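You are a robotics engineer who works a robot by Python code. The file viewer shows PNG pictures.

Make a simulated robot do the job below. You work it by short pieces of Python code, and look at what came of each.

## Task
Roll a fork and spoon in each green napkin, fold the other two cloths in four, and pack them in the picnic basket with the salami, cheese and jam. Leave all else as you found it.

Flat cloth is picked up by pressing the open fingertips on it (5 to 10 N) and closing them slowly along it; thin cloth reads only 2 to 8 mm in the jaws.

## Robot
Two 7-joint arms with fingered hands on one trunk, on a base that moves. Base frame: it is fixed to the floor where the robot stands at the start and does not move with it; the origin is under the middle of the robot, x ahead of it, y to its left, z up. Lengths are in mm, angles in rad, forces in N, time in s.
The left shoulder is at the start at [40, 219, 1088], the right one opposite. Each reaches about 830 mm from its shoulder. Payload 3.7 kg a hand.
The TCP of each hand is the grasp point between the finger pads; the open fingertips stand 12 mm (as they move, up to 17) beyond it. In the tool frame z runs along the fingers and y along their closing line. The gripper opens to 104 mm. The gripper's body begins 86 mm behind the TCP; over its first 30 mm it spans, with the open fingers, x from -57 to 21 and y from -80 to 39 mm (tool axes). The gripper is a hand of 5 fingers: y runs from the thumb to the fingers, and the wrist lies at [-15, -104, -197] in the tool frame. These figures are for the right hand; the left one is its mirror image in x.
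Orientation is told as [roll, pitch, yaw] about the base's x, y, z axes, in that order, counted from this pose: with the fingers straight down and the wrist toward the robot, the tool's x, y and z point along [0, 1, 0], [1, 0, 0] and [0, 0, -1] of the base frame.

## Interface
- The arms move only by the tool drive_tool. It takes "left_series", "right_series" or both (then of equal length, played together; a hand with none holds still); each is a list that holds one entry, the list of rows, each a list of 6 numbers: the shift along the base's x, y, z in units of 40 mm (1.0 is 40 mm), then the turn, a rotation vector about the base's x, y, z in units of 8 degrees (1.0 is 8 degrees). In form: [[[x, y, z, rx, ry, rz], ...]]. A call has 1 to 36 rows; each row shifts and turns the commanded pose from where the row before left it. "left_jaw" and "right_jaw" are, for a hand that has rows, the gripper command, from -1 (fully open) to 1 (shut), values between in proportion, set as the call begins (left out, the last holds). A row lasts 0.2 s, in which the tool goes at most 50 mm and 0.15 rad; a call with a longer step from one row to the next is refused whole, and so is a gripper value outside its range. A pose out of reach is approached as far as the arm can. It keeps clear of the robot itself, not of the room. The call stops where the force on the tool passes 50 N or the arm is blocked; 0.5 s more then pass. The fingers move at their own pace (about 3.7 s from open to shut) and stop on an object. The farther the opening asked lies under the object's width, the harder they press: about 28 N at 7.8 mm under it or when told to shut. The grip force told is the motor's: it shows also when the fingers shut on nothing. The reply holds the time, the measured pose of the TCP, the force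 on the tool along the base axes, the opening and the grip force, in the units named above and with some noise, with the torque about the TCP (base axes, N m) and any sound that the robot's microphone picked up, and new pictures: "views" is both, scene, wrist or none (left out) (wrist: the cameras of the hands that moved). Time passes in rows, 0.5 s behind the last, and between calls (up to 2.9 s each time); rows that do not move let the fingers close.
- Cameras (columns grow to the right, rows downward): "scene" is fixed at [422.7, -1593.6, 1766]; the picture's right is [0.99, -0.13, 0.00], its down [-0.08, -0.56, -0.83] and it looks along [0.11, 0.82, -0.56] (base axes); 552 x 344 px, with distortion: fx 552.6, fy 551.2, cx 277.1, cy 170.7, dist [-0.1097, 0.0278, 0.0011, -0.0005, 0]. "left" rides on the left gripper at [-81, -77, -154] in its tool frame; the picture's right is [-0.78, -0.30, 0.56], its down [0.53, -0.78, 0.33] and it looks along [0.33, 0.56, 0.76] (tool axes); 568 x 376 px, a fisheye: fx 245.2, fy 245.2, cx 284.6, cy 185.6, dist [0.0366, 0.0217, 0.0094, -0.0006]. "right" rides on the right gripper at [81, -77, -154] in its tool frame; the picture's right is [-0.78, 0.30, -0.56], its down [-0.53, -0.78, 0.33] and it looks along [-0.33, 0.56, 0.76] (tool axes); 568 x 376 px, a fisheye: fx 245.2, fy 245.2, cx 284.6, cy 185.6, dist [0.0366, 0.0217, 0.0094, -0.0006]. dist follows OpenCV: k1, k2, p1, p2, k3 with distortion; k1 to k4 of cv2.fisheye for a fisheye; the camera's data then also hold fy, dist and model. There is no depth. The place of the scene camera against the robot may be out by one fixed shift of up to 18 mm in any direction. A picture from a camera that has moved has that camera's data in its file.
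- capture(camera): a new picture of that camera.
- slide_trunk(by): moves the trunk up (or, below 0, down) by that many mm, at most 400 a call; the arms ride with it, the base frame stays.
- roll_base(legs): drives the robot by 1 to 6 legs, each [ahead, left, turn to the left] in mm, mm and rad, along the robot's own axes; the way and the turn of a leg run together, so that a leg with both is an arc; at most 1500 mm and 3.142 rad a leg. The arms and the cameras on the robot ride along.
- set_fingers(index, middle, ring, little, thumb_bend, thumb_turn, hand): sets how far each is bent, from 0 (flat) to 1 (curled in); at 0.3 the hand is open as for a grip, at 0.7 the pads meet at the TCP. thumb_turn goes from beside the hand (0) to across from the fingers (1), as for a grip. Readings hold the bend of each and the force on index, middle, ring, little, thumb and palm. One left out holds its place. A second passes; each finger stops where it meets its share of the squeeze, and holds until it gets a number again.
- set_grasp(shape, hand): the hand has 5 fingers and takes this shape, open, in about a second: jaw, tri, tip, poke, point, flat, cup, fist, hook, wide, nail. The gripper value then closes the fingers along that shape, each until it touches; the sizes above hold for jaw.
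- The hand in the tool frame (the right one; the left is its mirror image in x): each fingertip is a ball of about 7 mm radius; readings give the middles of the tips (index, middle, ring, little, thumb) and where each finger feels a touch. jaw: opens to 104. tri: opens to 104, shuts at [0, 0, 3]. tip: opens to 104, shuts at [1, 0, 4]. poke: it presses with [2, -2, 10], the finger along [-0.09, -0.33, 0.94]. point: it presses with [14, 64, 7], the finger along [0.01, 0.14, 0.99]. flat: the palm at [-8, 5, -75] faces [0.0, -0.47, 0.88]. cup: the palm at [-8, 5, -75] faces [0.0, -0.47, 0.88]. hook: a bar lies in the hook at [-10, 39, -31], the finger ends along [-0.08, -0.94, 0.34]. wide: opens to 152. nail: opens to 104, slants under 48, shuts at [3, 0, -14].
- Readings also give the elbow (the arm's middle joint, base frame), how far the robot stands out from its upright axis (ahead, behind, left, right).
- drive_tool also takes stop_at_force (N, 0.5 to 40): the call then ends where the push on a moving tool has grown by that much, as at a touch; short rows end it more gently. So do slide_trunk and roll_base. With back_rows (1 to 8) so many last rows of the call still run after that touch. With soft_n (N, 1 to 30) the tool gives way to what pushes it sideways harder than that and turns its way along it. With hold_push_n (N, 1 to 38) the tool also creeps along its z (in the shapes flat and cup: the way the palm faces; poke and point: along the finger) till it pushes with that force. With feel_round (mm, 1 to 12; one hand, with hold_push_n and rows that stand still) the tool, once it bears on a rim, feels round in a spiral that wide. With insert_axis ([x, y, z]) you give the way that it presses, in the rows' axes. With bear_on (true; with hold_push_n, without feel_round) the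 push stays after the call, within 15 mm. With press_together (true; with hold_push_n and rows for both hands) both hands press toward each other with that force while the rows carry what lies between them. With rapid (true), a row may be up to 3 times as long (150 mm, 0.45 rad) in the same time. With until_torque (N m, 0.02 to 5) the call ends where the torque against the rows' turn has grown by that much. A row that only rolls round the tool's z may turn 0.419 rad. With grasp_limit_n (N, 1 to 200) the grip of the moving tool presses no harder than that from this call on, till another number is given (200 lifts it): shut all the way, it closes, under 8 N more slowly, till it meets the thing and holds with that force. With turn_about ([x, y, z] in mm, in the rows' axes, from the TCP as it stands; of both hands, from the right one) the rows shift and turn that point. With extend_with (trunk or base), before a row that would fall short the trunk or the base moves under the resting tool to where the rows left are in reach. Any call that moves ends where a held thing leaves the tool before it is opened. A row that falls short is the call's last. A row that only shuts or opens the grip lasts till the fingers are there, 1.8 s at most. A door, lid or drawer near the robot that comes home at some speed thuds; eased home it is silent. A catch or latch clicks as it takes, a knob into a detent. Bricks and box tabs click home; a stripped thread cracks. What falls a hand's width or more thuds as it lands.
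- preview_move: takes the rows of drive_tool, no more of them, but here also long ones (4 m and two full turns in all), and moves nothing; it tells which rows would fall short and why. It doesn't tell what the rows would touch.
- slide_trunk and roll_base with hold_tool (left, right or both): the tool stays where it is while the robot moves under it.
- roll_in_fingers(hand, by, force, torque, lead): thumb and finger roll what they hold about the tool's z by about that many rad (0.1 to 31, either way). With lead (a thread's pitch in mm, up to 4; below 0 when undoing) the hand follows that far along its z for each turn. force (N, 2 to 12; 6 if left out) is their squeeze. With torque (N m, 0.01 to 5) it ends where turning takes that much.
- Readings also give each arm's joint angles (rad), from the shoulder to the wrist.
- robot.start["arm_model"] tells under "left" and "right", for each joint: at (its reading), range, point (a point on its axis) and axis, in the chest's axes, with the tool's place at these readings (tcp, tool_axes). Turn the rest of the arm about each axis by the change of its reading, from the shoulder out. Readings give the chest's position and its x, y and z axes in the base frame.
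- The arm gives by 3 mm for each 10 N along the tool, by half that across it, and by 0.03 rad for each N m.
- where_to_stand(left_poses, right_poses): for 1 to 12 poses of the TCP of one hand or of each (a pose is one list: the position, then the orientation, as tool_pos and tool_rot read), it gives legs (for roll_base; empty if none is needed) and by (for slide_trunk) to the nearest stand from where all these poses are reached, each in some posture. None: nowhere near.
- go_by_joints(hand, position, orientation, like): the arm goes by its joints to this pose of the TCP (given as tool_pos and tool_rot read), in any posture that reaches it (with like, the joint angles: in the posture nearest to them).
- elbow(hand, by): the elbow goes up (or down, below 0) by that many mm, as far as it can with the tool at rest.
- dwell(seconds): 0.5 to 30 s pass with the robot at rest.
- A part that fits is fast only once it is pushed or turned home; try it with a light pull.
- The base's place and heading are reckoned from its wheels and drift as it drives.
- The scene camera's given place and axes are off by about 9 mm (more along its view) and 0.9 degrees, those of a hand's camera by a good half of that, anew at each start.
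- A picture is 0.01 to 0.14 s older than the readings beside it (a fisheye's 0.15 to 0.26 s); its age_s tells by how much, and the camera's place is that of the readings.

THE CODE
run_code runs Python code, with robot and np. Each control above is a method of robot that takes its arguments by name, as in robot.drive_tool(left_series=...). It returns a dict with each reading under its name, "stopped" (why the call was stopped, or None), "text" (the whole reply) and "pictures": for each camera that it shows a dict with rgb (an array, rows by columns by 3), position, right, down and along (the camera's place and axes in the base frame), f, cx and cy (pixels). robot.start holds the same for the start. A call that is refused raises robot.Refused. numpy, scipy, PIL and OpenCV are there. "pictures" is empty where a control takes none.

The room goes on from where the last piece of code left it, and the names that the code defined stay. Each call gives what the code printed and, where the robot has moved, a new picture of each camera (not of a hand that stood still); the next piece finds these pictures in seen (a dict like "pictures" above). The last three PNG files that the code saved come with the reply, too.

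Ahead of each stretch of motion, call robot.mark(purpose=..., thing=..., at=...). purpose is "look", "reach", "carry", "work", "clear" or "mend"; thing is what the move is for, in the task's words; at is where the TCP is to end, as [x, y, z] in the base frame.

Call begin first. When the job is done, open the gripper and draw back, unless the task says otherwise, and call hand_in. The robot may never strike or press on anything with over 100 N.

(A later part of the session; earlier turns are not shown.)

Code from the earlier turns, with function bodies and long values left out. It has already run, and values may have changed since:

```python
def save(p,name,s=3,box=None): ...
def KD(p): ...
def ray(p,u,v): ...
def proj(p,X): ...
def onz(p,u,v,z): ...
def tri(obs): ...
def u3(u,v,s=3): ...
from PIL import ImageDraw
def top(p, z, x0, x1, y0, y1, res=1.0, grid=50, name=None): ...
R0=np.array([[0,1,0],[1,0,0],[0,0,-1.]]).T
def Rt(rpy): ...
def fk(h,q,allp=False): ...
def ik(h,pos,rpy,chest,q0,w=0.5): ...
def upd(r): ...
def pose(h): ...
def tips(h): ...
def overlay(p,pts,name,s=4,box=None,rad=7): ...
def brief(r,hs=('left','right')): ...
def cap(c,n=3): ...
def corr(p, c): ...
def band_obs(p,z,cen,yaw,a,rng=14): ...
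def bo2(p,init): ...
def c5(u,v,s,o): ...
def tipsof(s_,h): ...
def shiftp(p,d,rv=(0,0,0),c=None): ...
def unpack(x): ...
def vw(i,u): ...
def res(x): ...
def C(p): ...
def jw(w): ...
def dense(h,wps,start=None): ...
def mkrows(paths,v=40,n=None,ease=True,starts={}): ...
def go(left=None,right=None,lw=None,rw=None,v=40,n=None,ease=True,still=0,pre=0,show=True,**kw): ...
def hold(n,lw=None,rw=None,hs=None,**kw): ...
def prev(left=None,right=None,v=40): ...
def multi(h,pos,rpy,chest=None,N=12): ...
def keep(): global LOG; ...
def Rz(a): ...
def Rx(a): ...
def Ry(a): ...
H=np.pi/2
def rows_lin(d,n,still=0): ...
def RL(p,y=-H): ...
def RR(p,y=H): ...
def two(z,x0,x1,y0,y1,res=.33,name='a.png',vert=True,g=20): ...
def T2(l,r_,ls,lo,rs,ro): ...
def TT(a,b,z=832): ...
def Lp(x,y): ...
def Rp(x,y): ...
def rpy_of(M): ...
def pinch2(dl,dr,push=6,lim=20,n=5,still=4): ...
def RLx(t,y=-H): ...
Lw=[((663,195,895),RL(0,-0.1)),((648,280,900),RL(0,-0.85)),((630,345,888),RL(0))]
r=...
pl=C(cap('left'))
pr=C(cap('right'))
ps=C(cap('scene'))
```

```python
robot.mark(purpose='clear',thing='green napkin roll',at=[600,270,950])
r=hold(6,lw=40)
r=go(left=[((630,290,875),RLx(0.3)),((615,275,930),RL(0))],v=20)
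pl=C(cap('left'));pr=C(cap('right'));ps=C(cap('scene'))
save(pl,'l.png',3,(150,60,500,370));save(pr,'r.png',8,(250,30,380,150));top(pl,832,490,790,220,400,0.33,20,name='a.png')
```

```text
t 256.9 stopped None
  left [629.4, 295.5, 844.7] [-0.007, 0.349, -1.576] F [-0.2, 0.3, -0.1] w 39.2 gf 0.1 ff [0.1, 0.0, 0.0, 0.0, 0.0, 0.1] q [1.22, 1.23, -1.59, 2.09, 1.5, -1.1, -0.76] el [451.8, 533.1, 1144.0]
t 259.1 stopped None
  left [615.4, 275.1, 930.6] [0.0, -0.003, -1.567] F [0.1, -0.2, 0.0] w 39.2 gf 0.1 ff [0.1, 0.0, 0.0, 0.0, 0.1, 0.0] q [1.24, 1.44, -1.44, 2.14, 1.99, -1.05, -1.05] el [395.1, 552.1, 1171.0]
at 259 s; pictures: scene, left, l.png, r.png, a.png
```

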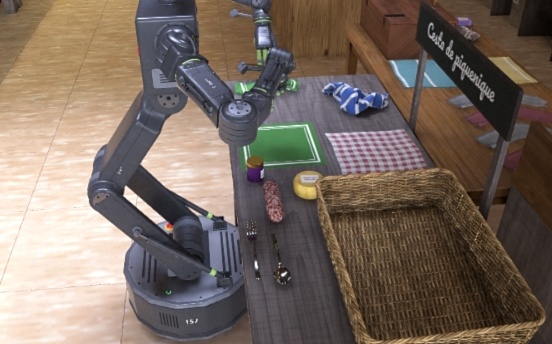

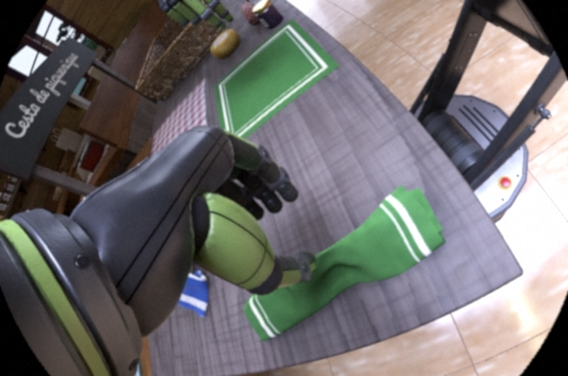

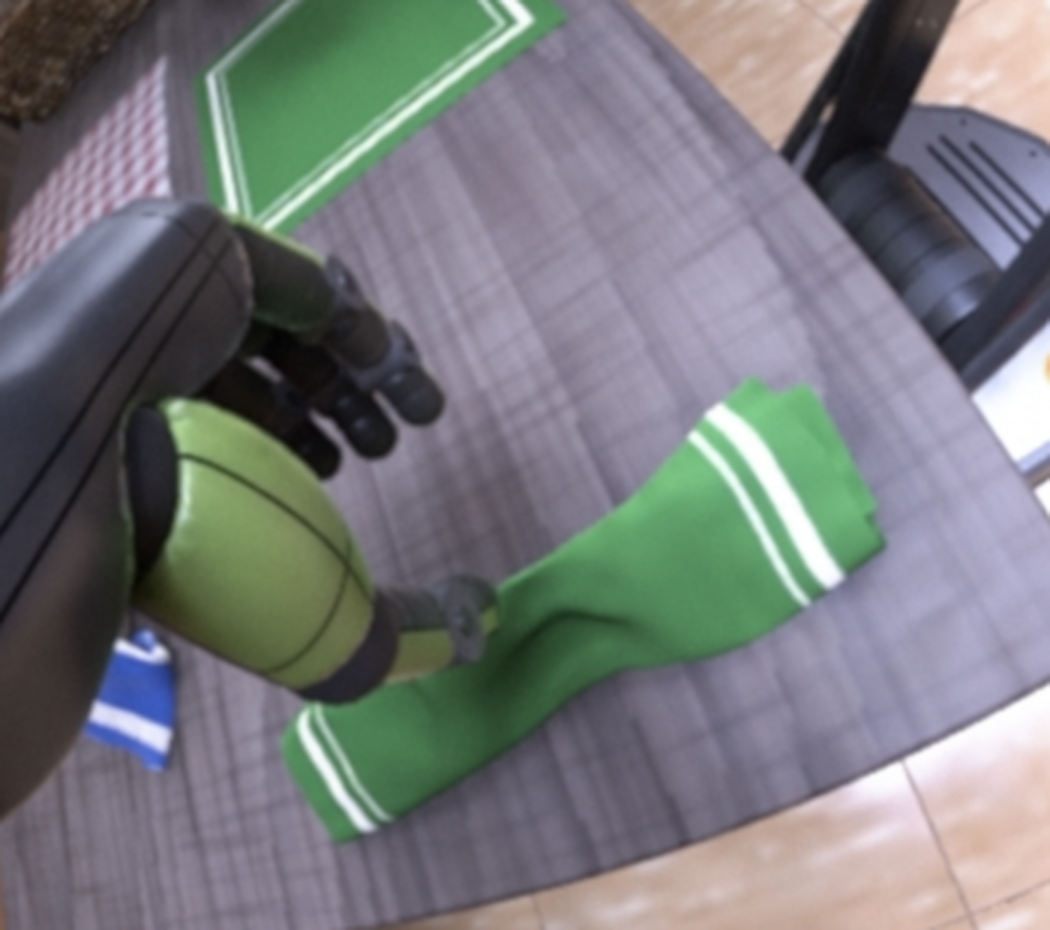

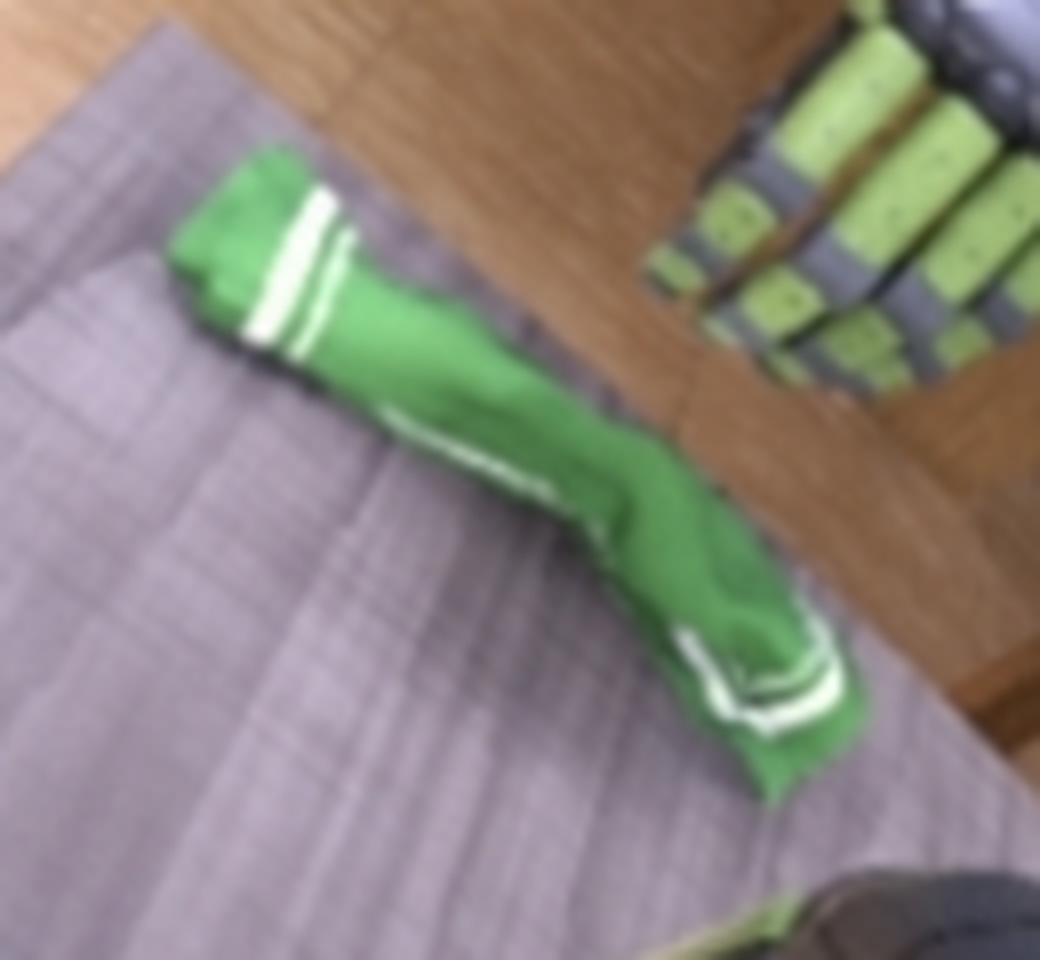

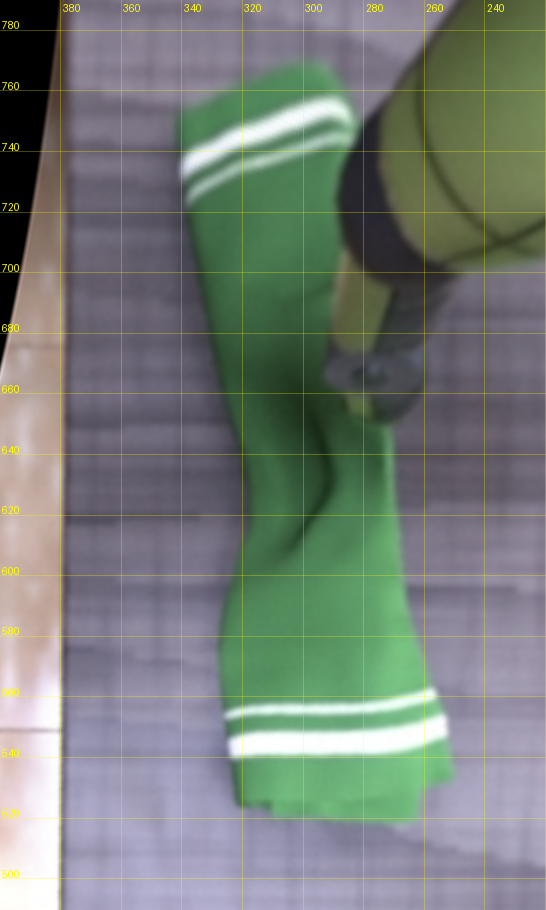

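```python
keep()
robot.mark(purpose='reach',thing='spoon',at=[558,-645,840])
r=upd(robot.roll_base(legs=[[0,-150,0]]));brief(r);print(r['robot x, y, heading'],r['chest position'])
pr1=C(cap('right'));pl1=C(cap('left'))
Rw=[((570,-450,975),RR(0,0.8)),((556,-640,915),RR(0,0))]
prev(right=Rw+[((558,-645,840),RR(0,0))])
top(pl1,822,470,800,-270,70,0.4,20,name='a.png')
```

```text
t 261.0 stopped None
  left [615.5, 122.5, 930.7] [0.0, -0.002, -1.563] F [0.2, -0.3, -0.2] w 39.2 gf 0.0 ff [0.0, 0.0, 0.1, 0.1, 0.1, 0.0] q [1.24, 1.44, -1.44, 2.14, 1.99, -1.05, -1.05] el [394.9, 399.8, 1170.0]
  right [600.0, -262.6, 965.0] [0.004, -0.003, 1.574] F [0.1, 0.0, 0.0] w 25.2 gf 0.1 ff [0.1, 0.1, 0.0, 0.0, 0.0, 0.0] q [1.09, 1.11, -1.13, 2.33, 1.7, -1.12, -0.45] el [484.0, -626.1, 1123.8]
[299.6, -130.8, 0.005] [299.3, -132.0, 1187.5]
every row is in reach
right fingertips at the last pose, as now bent (base frame): [[577.0, -636.0, 836.0], [577.0, -653.0, 836.0], [551.0, -669.0, 895.0], [550.0, -680.0, 902.0], [538.0, -644.0, 837.0]]
at 261 s; pictures: scene, right, left, a.png
```

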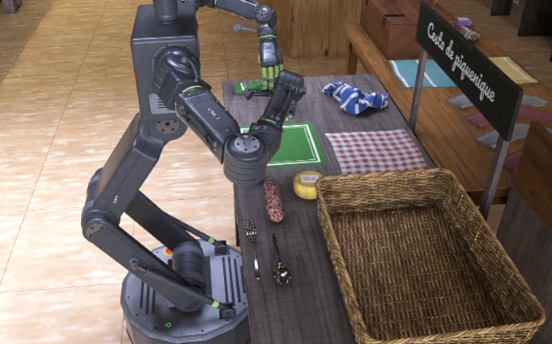

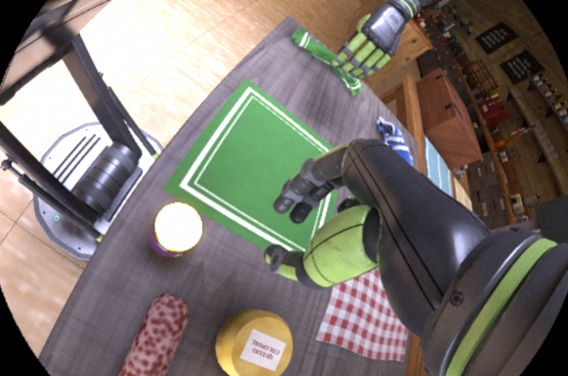

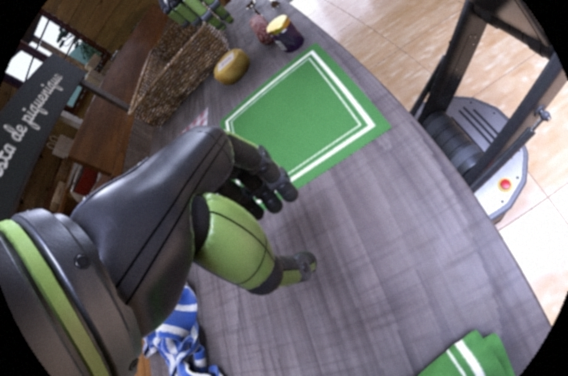

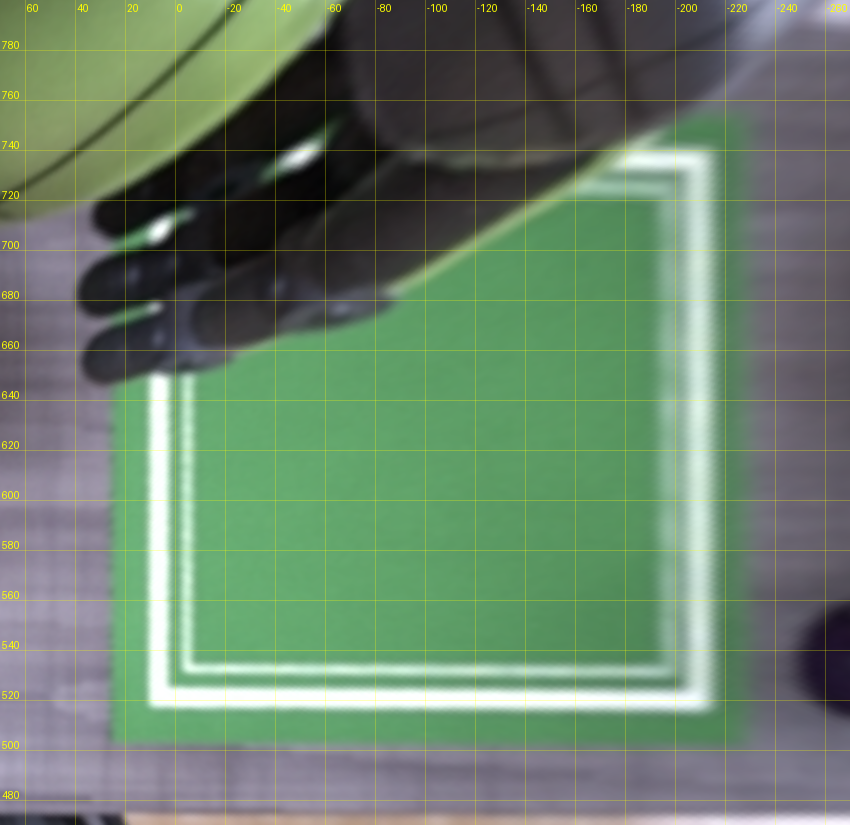

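```python
r=go(right=Rw,rw=36,v=45)
pr=C(cap('right'));ps=C(cap('scene'))
ims=[top(pr,z,470,620,-760,-470,0.25,20) for z in (825,)]
ims[0].save('a.png');save(pr,'r.png',2)
top(ps,825,470,620,-760,-470,0.25,20,name='b.png')
```

```text
t 265.1 stopped None
  right [556.3, -639.5, 915.9] [0.002, -0.002, 0.004] F [0.2, 0.0, -0.1] w 36.6 gf 0.0 ff [0.0, 0.0, 0.0, 0.0, 0.0, 0.0] q [0.86, 2.16, -1.51, 2.12, 1.72, -0.26, -0.12] el [221.1, -625.9, 1292.9]
at 265 s; pictures: scene, right, a.png, r.png, b.png
```

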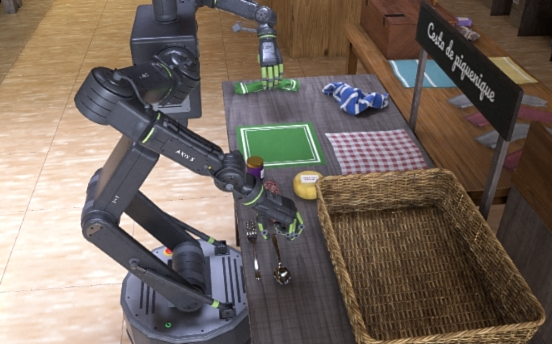

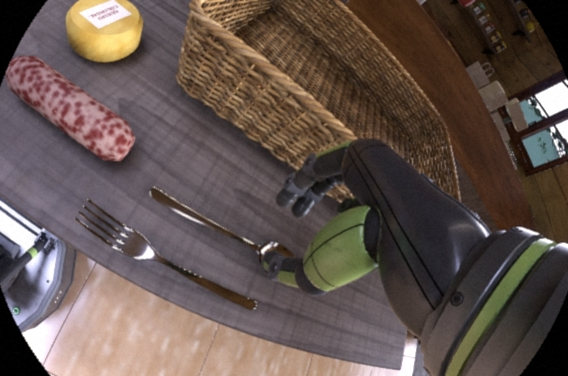

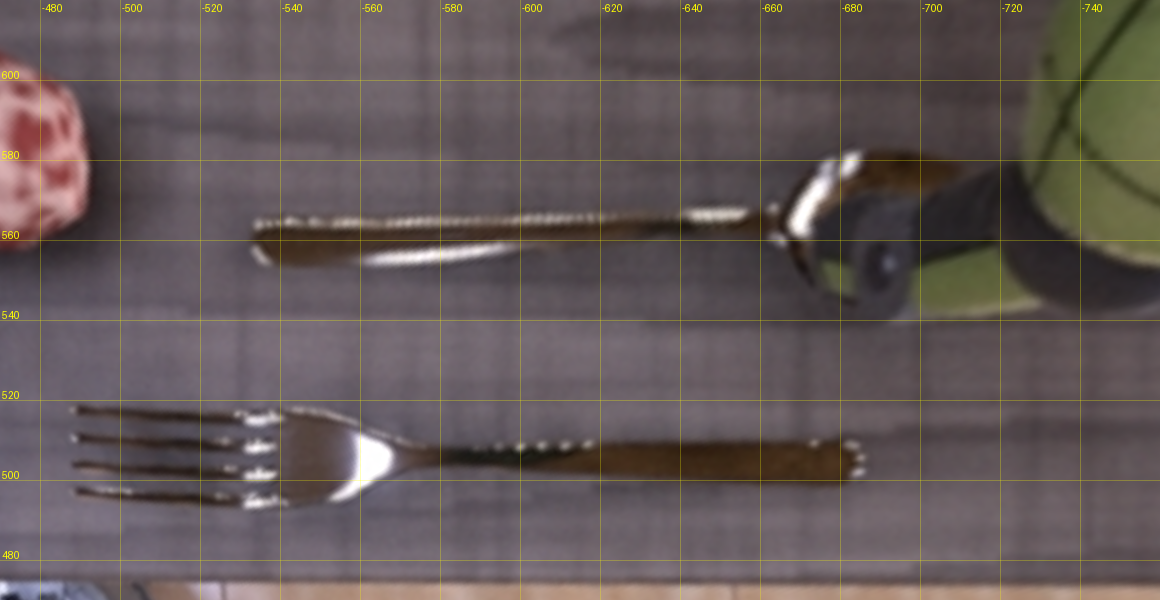

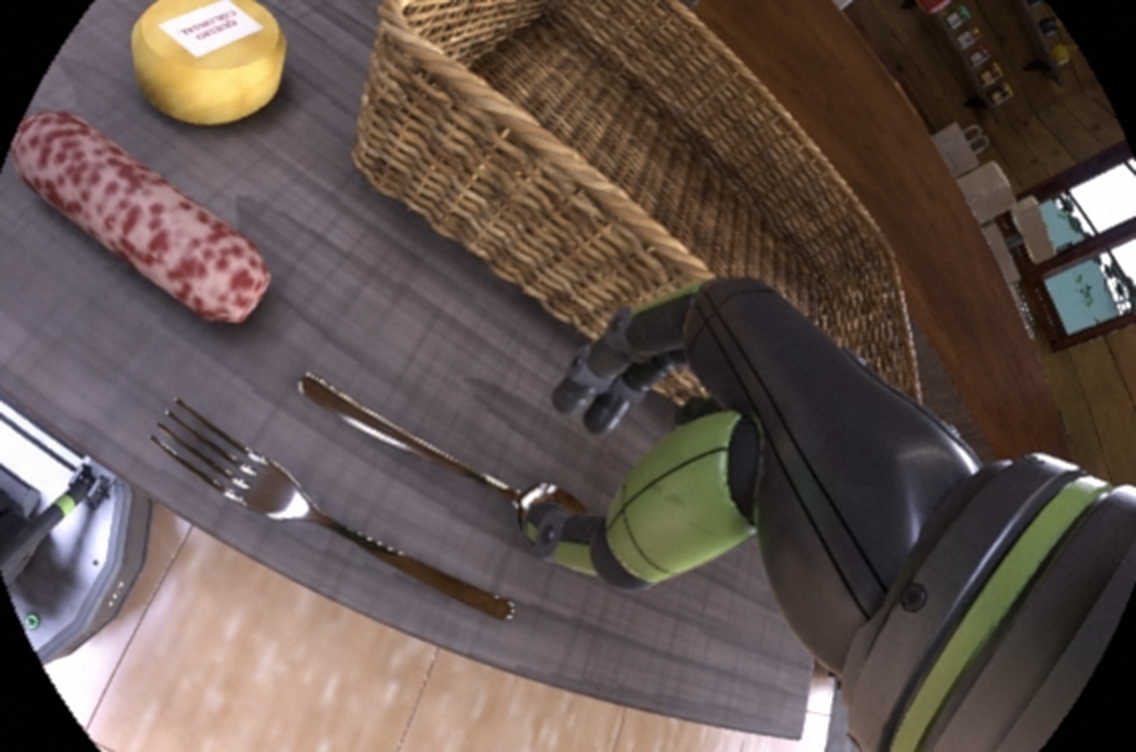

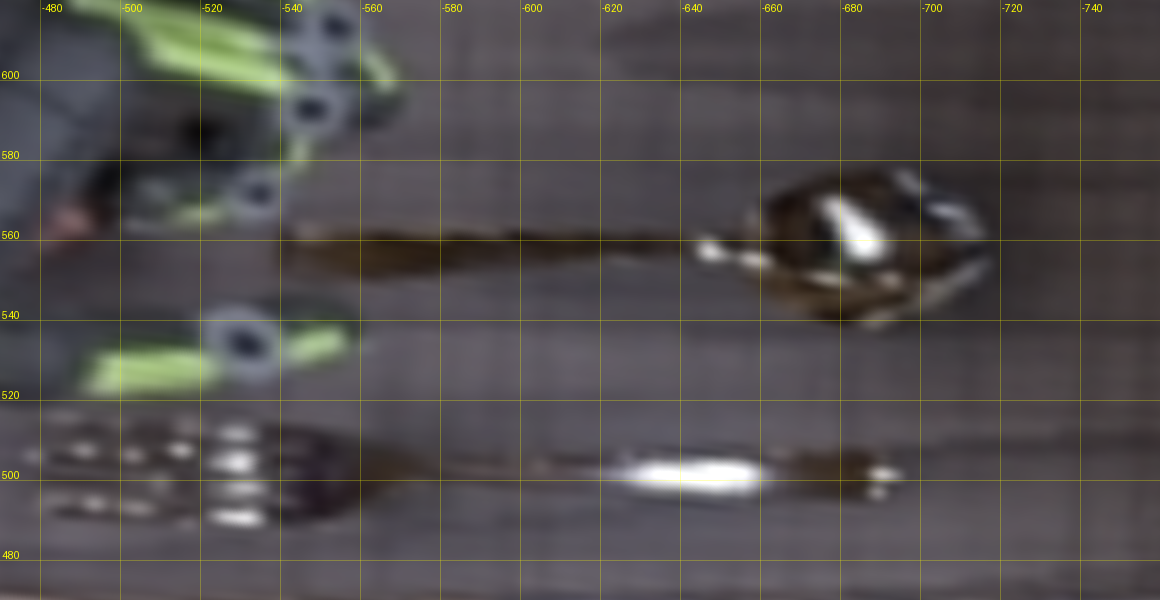

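```python
pr2=pr
r=go(right=[((560,-641,875),(-0.1,0,0)),((560.5,-641,839.5),(-0.12,0,0))],rw=26,v=20,still=1)
pr=C(cap('right'))
print(tips('right').round(1))
im=top(pr,834,520,600,-700,-520,0.16,10)
d=ImageDraw.Draw(im)
for t in tips('right')[[0,1,4]]:
    d.ellipse([(-520-t[1])/0.16-4,(600-t[0])/0.16-4,(-520-t[1])/0.16+4,(600-t[0])/0.16+4],outline='red')
im.save('a.png')
top(pr2,834,520,600,-700,-520,0.16,10,name='b.png')
```

```text
t 266.9 stopped None
  right [561.2, -640.5, 838.7] [-0.119, 0.002, -0.005] F [-0.3, 0.4, 0.0] w 24.4 gf 0.0 ff [0.1, 0.0, 0.0, 0.0, 0.0, 0.1] q [1.21, 2.0, -1.93, 2.1, 0.71, -0.33, 0.65] el [230.0, -647.0, 1222.9]
[[ 580.6 -631.8  834.7]
 [ 580.7 -649.9  835.6]
 [ 554.4 -659.   896.2]
 [ 553.2 -670.4  904.7]
 [ 540.4 -640.4  836.4]]
at 267 s; pictures: scene, right, a.png, b.png
```

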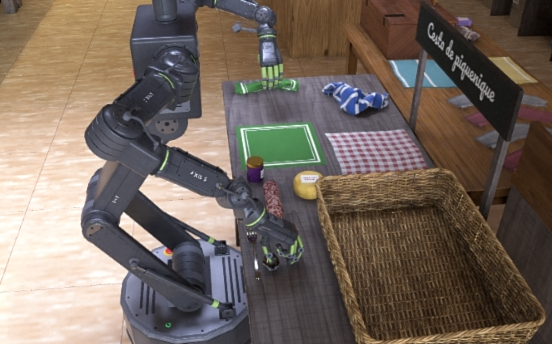

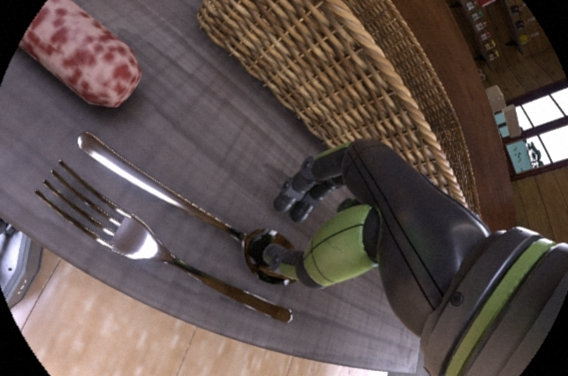

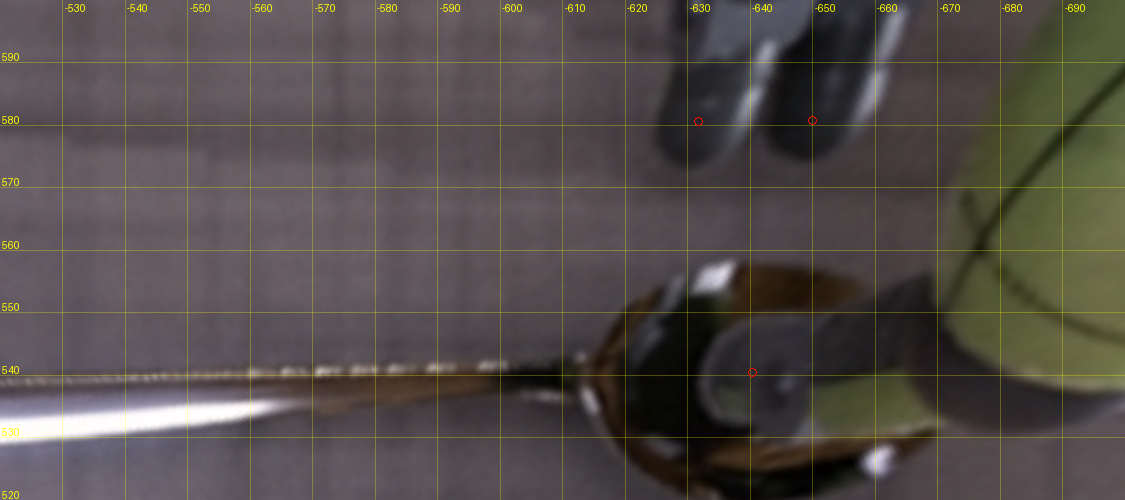

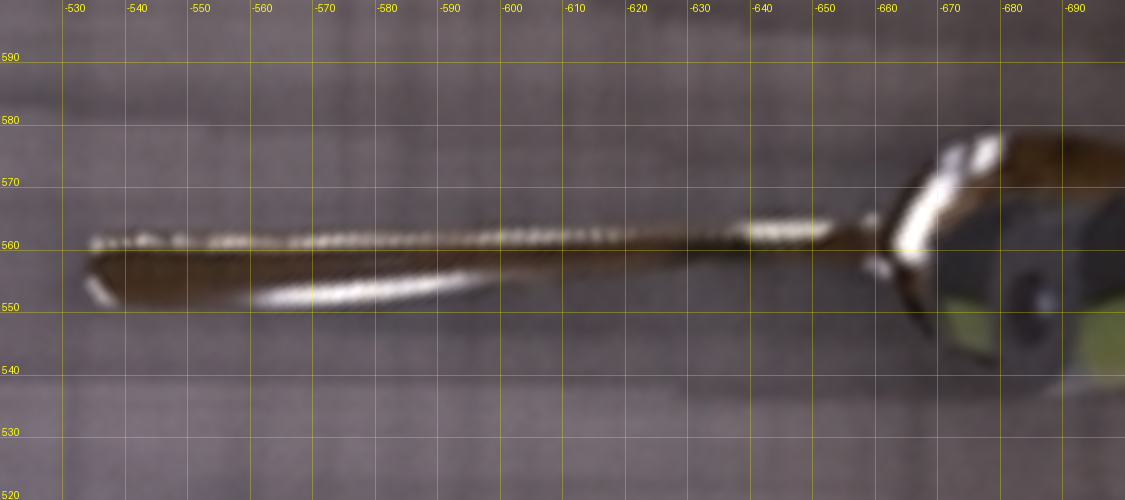

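```python
print(r['text'])
print(pr['position'],pr2['position'])
top(pr,825,440,620,-760,-420,0.3,20,name='a.png')
ps=C(cap('scene'));overlay
save(ps,'s.png',8,(230,190,340,300))
print(proj(ps,tips('right')).round(1))
```

```text
time_s: 266.9
left_tool_pos: [614.4, 122.7, 931.3]
left_tool_rot: [0.0, -0.002, -1.563]
left_wrist_force: [0.1, 0.0, -0.2]
left_moment: [-0.02, 0.02, -0.02]
left_width: 39.2
left_finger_force: 0.1
left_shape: jaw
left_bend: [0.55, 0.55, 0.54, 0.55, 0.55, 1.0]
left_finger forces: [0.0, 0.1, 0.0, 0.0, 0.1, 0.0]
left_fingertips: [[-5.4, 26.7, 4.3], [11.1, 26.9, 3.9], [27.1, 28.2, 0.2], [40.8, 28.8, -12.9], [-0.3, -28.2, 2.9]]
left_joint angles: [1.244, 1.436, -1.435, 2.138, 1.99, -1.051, -1.049]
left_elbow: [394.2, 399.8, 1170.9]
right_tool_pos: [561.2, -640.5, 838.7]
right_tool_rot: [-0.119, 0.002, -0.005]
right_wrist_force: [-0.3, 0.4, 0.0]
right_moment: [-0.06, -0.04, -0.03]
right_width: 24.4
right_finger_force: 0.0
right_shape: tri
right_bend: [0.6, 0.6, 0.95, 0.96, 0.61, 1.0]
right_finger forces: [0.1, 0.0, 0.0, 0.0, 0.0, 0.1]
right_fingertips: [[9.2, 19.4, 2.9], [-8.9, 19.6, 4.1], [-25.2, -6.8, -54.9], [-37.6, -8.0, -62.0], [0.3, -20.8, 2.3]]
right_joint angles: [1.206, 2.004, -1.929, 2.096, 0.712, -0.332, 0.649]
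right_elbow: [230.0, -647.0, 1222.9]
right joints allow a turn about the tool's z of: [2.269, -0.175]
trunk travel left (down, up): [-425.0, 47.0]
robot x, y, heading: [299.6, -130.7, 0.005]
stands out: [380.0, 330.0, 600.0, 580.0]
chest position: [297.9, -131.8, 1187.4]
chest axes: [[1.0, 0.006, 0.0001], [-0.006, 1.0, 0.0004], [-0.0001, -0.0004, 1.0]]
[ 486.273 -541.475  979.879] [ 480.285 -558.647 1067.34 ]
[[287.9 254.8]
 [289.1 259.7]
 [278.9 244.6]
 [279.1 245.2]
 [271.8 258.3]]
at 267 s; pictures: a.png, s.png
```

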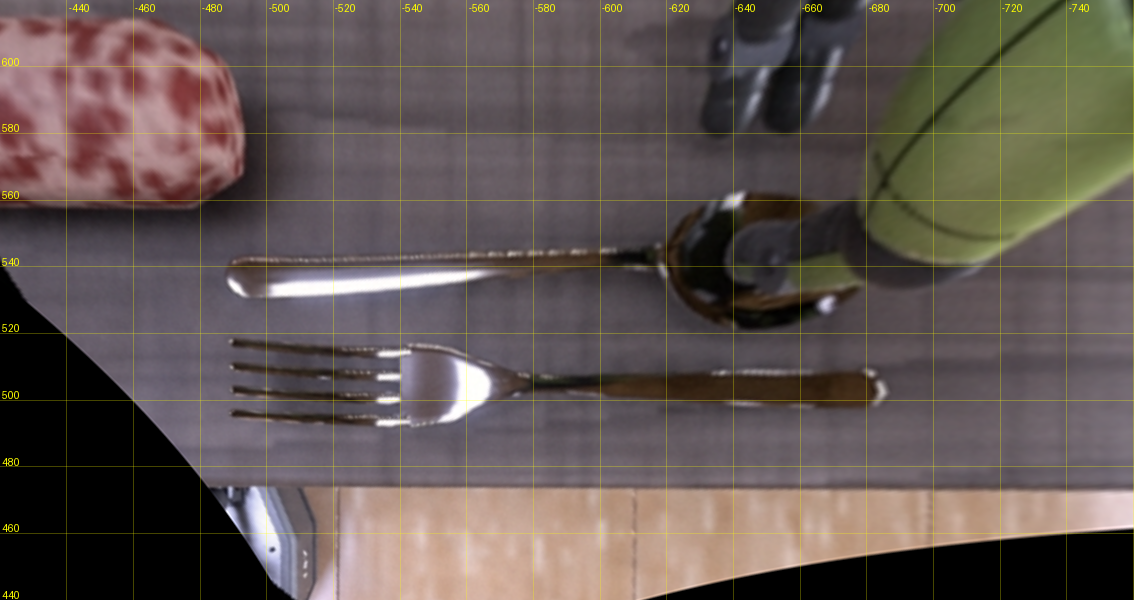

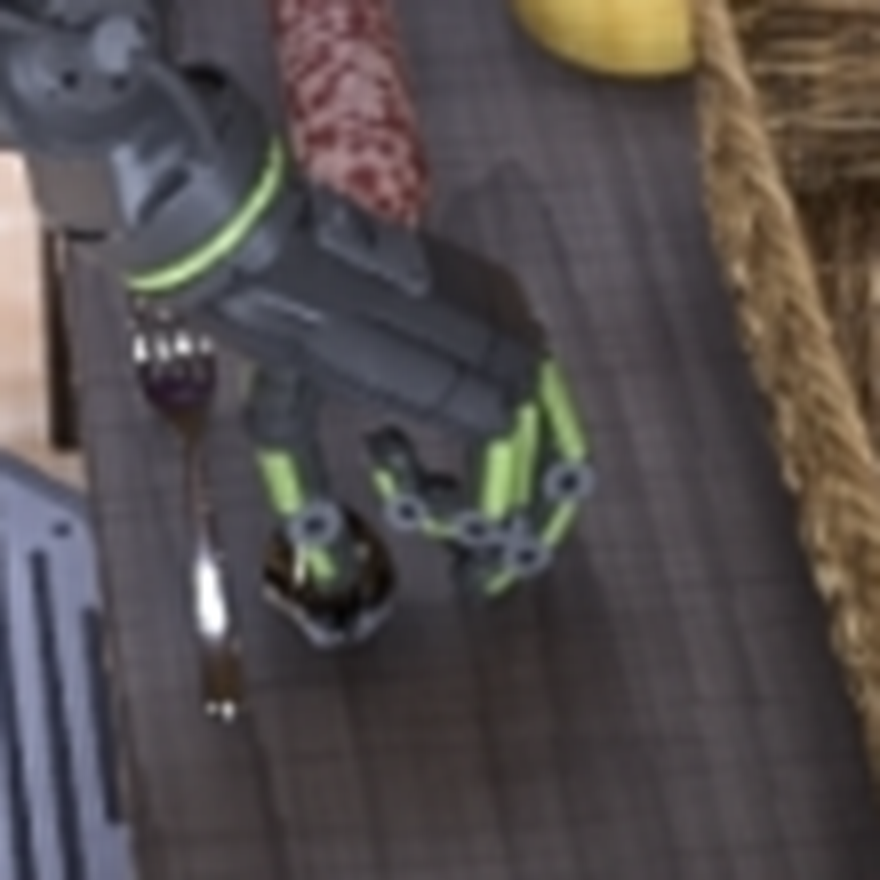

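```python
robot.mark(purpose='mend',thing='spoon',at=[540,-594,840])
r=go(right=[((561,-640,857),(-0.12,0,0)),((551,-618,862),(-0.12,0,0)),((540,-594,857),(-0.12,0,0))],rw=21,v=9)
pr=C(cap('right'))
def tipview(p,h,z,x0,x1,y0,y1,res=.2,name='a.png',idx=(0,1,4)):
    im=top(p,z,x0,x1,y0,y1,res,10);d=ImageDraw.Draw(im)
    for t in tips(h)[list(idx)]:
        c=((y1-t[1])/res,(x1-t[0])/res);rr=7/res
        d.ellipse([c[0]-rr,c[1]-rr,c[0]+rr,c[1]+rr],outline='red')
    im.save(name)
tipview(pr,'right',833,480,590,-700,-470)
```

```text
t 269.2 stopped None
  right [539.6, -594.6, 857.7] [-0.125, 0.004, 0.0] F [-0.2, 0.1, -0.2] w 20.4 gf 0.1 ff [0.0, 0.1, 0.0, 0.0, 0.0, 0.1] q [1.27, 2.1, -1.97, 2.3, 0.58, -0.46, 0.73] el [200.1, -633.8, 1223.0]
at 269 s; pictures: scene, right, a.png
```

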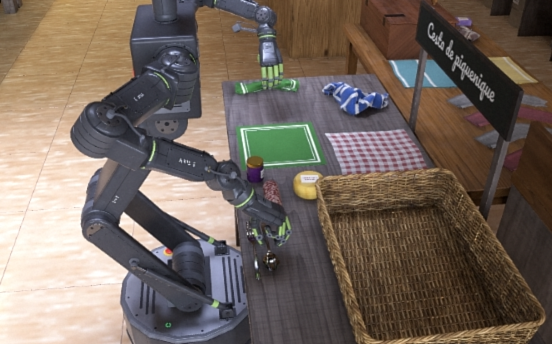

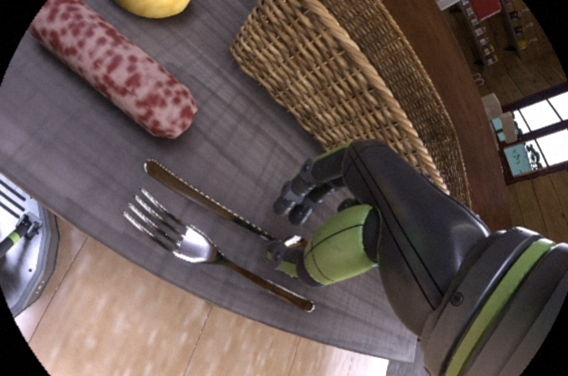

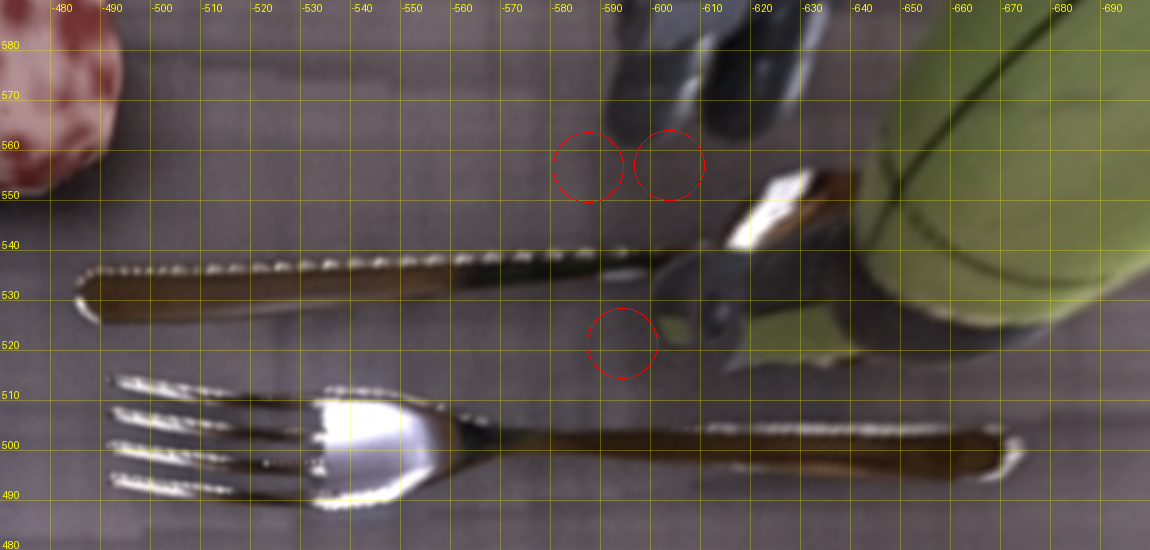

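```python
robot.mark(purpose='reach',thing='spoon',at=[538,-592,839.5])
r=go(right=[((538,-592,839.5),(-0.12,0,0))],v=6)
r=hold(7,rw=0,grasp_limit_n=7)
print(tips('right').round(1),r.get('right_touch'))
pr=C(cap('right'));tipview(pr,'right',834,480,590,-700,-470)
```

```text
t 270.7 stopped None
  right [538.0, -591.5, 839.3] [-0.12, -0.003, 0.003] F [-0.3, 0.3, 0.1] w 20.4 gf 0.1 ff [0.1, 0.1, 0.0, 0.0, 0.0, 0.0] q [1.35, 2.09, -2.09, 2.28, 0.48, -0.45, 0.79] el [201.1, -636.1, 1209.1]
t 273.4 stopped None
  right [538.0, -591.7, 839.1] [-0.12, -0.003, 0.003] F [-0.2, 0.3, 0.6] w 1.2 gf 6.8 ff [2.7, 4.6, 0.0, 0.0, 7.3, 0.0] q [1.35, 2.09, -2.09, 2.28, 0.48, -0.45, 0.79] el [201.1, -636.1, 1209.1]
[[ 545.4 -583.8  834.5]
 [ 544.7 -600.7  836. ]
 [ 532.5 -607.5  906.6]
 [ 531.4 -620.9  913.4]
 [ 527.5 -592.7  836. ]] [[8.4, 1.8, 3.8], [-8.5, 2.4, 4.5], None, None, [-0.1, -4.3, 2.8]]
at 273 s; pictures: scene, right, a.png
```

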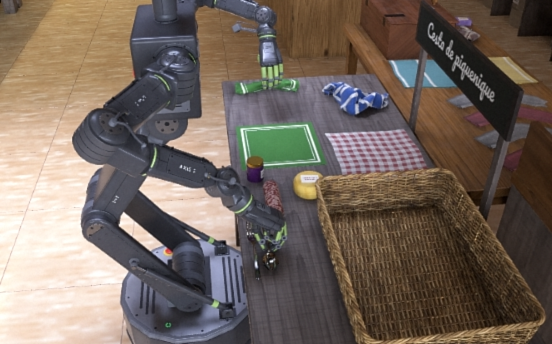

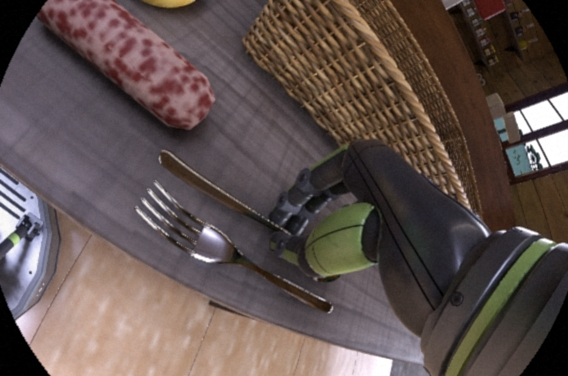

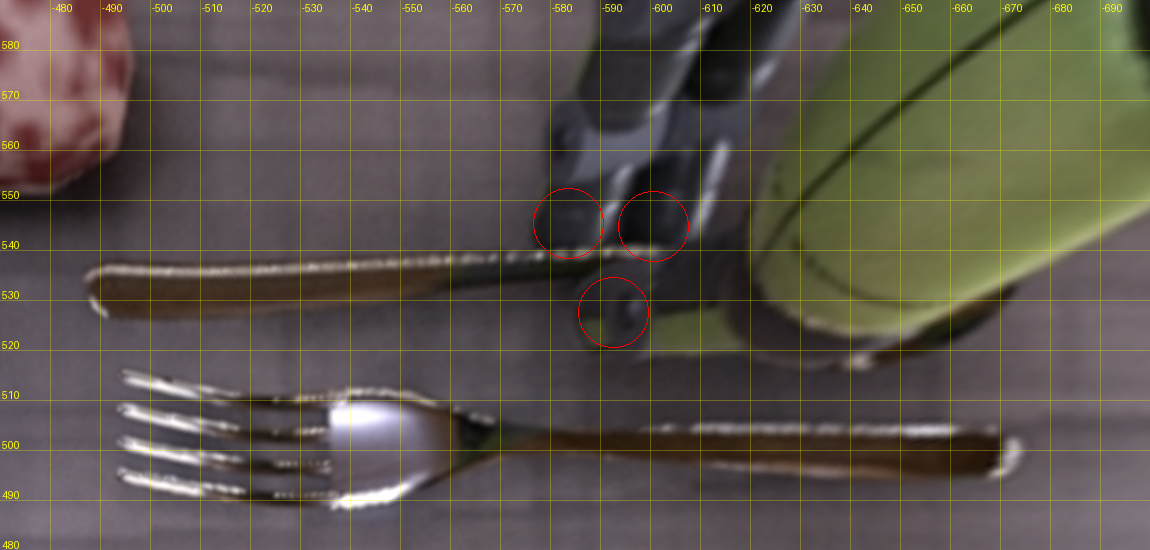

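```python
robot.mark(purpose='carry',thing='spoon',at=[668,-113,841])
r=go(right=[((540,-591,866),(-0.12,0,0))],v=7)
print(r.get('right_touch'))
Rw=[((570,-570,900),(-0.12,0,0.1)),((620,-470,912),(-0.12,0,0.3)),((672,-340,912),(-0.12,0,0.3)),((672,-200,895),(-0.12,0,0.1)),((668,-113,872),(-0.12,0,-0.06))]
prev(right=Rw,v=25)
pr=C(cap('right'));save(pr,'r.png',4,(130,130,400,330))
```

```text
t 275.1 stopped None
  right [540.0, -591.1, 866.3] [-0.119, -0.004, 0.004] F [-0.3, 0.6, -0.2] w 0.6 gf 6.9 ff [3.4, 3.8, 0.1, 0.0, 7.2, 0.0] q [1.27, 2.12, -1.95, 2.32, 0.62, -0.47, 0.7] el [195.2, -630.9, 1226.0]
[[8.9, 2.9, 3.1], [-9.6, 1.2, 5.7], None, None, [0.9, -4.2, 3.7]]
every row is in reach
right fingertips at the last pose, as now bent (base frame): [[677.0, -106.0, 867.0], [674.0, -123.0, 869.0], [663.0, -130.0, 940.0], [661.0, -141.0, 946.0], [658.0, -113.0, 869.0]]
at 275 s; pictures: scene, right, r.png
```

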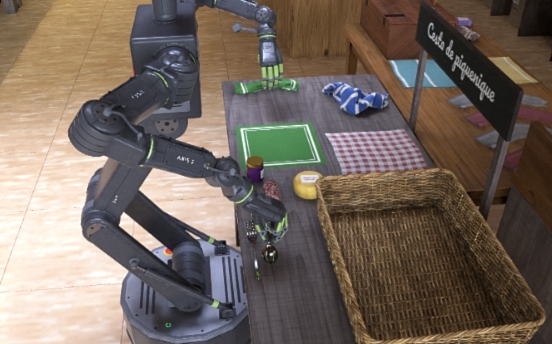

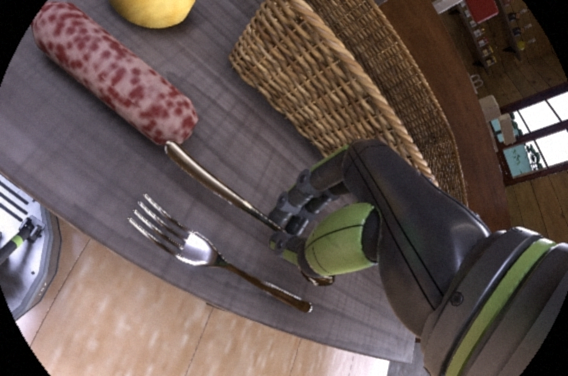

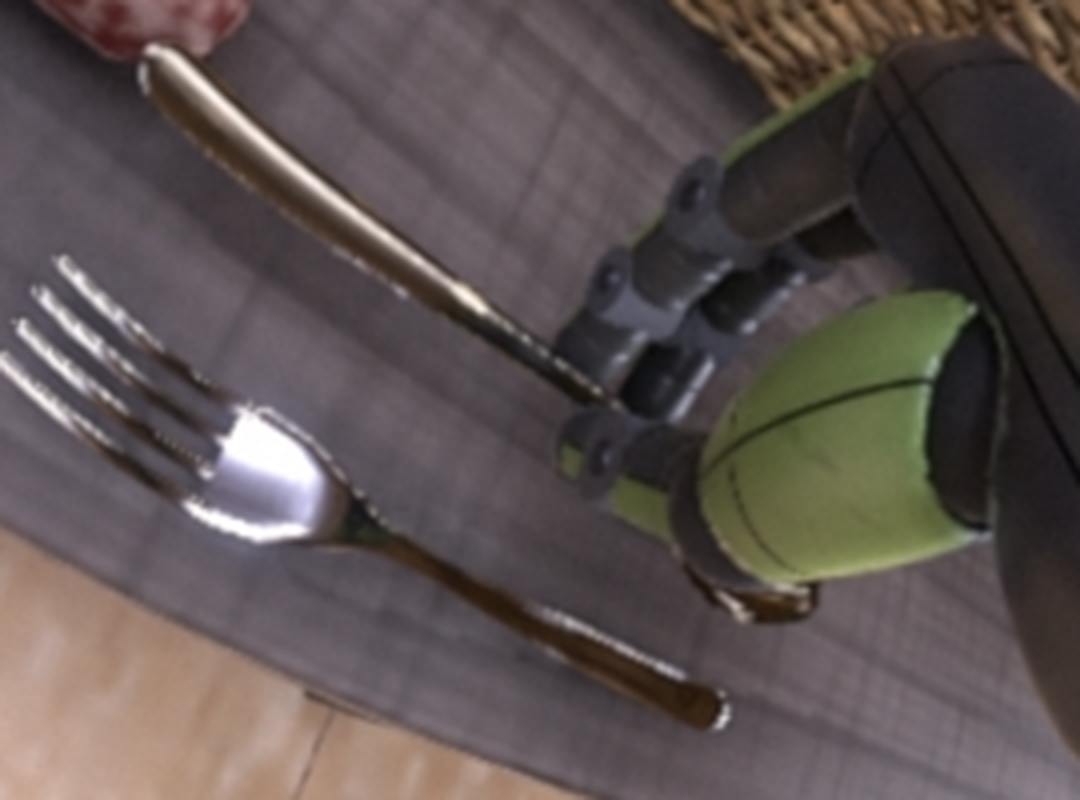

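```python
Rw=[((565,-575,905),(-0.12,0,0.08)),((612,-470,920),(-0.12,0,0.22)),((652,-340,920),(-0.12,0,0.28)),((672,-210,905),(-0.12,0,0.12)),((668,-113,880),(-0.12,0,-0.06))]
prev(right=Rw,v=25)
r=go(right=Rw,v=24)
print(r.get('right_touch'))
pr=C(cap('right'));pl=C(cap('left'));save(pr,'r.png',4,(130,130,400,330));save(pl,'l.png',6,(200,20,380,160))
two(872,600,780,-240,40,0.3)
```

```text
right hand would fall short: row 8, 9, 10, 11, 12, 13, 14, 16 (row 8: joint 4 at its end (1 is at the shoulder); short by 10.0 mm and 0.0 rad; another posture of the arm reaches the last pose; with extend_with the robot looks for a place from which the rows are in reach)
right fingertips at the last pose, as now bent (base frame): [[676.0, -106.0, 875.0], [673.0, -123.0, 877.0], [663.0, -130.0, 948.0], [660.0, -141.0, 954.0], [658.0, -113.0, 877.0]]
t 277.9 stopped None
  right [612.6, -472.0, 919.2] [-0.115, 0.005, 0.215] F [-0.3, 0.3, -0.5] w 0.8 gf 7.4 ff [3.0, 3.9, 0.1, 0.0, 7.1, 0.0] q [1.18, 1.79, -1.57, 2.51, 0.75, -0.83, 0.79] el [295.0, -663.8, 1208.0]
[[9.4, 2.3, 3.4], [-8.3, -0.2, 3.5], None, None, [-0.7, -5.5, 4.0]]
at 278 s; pictures: scene, right, r.png, l.png, a.png
```

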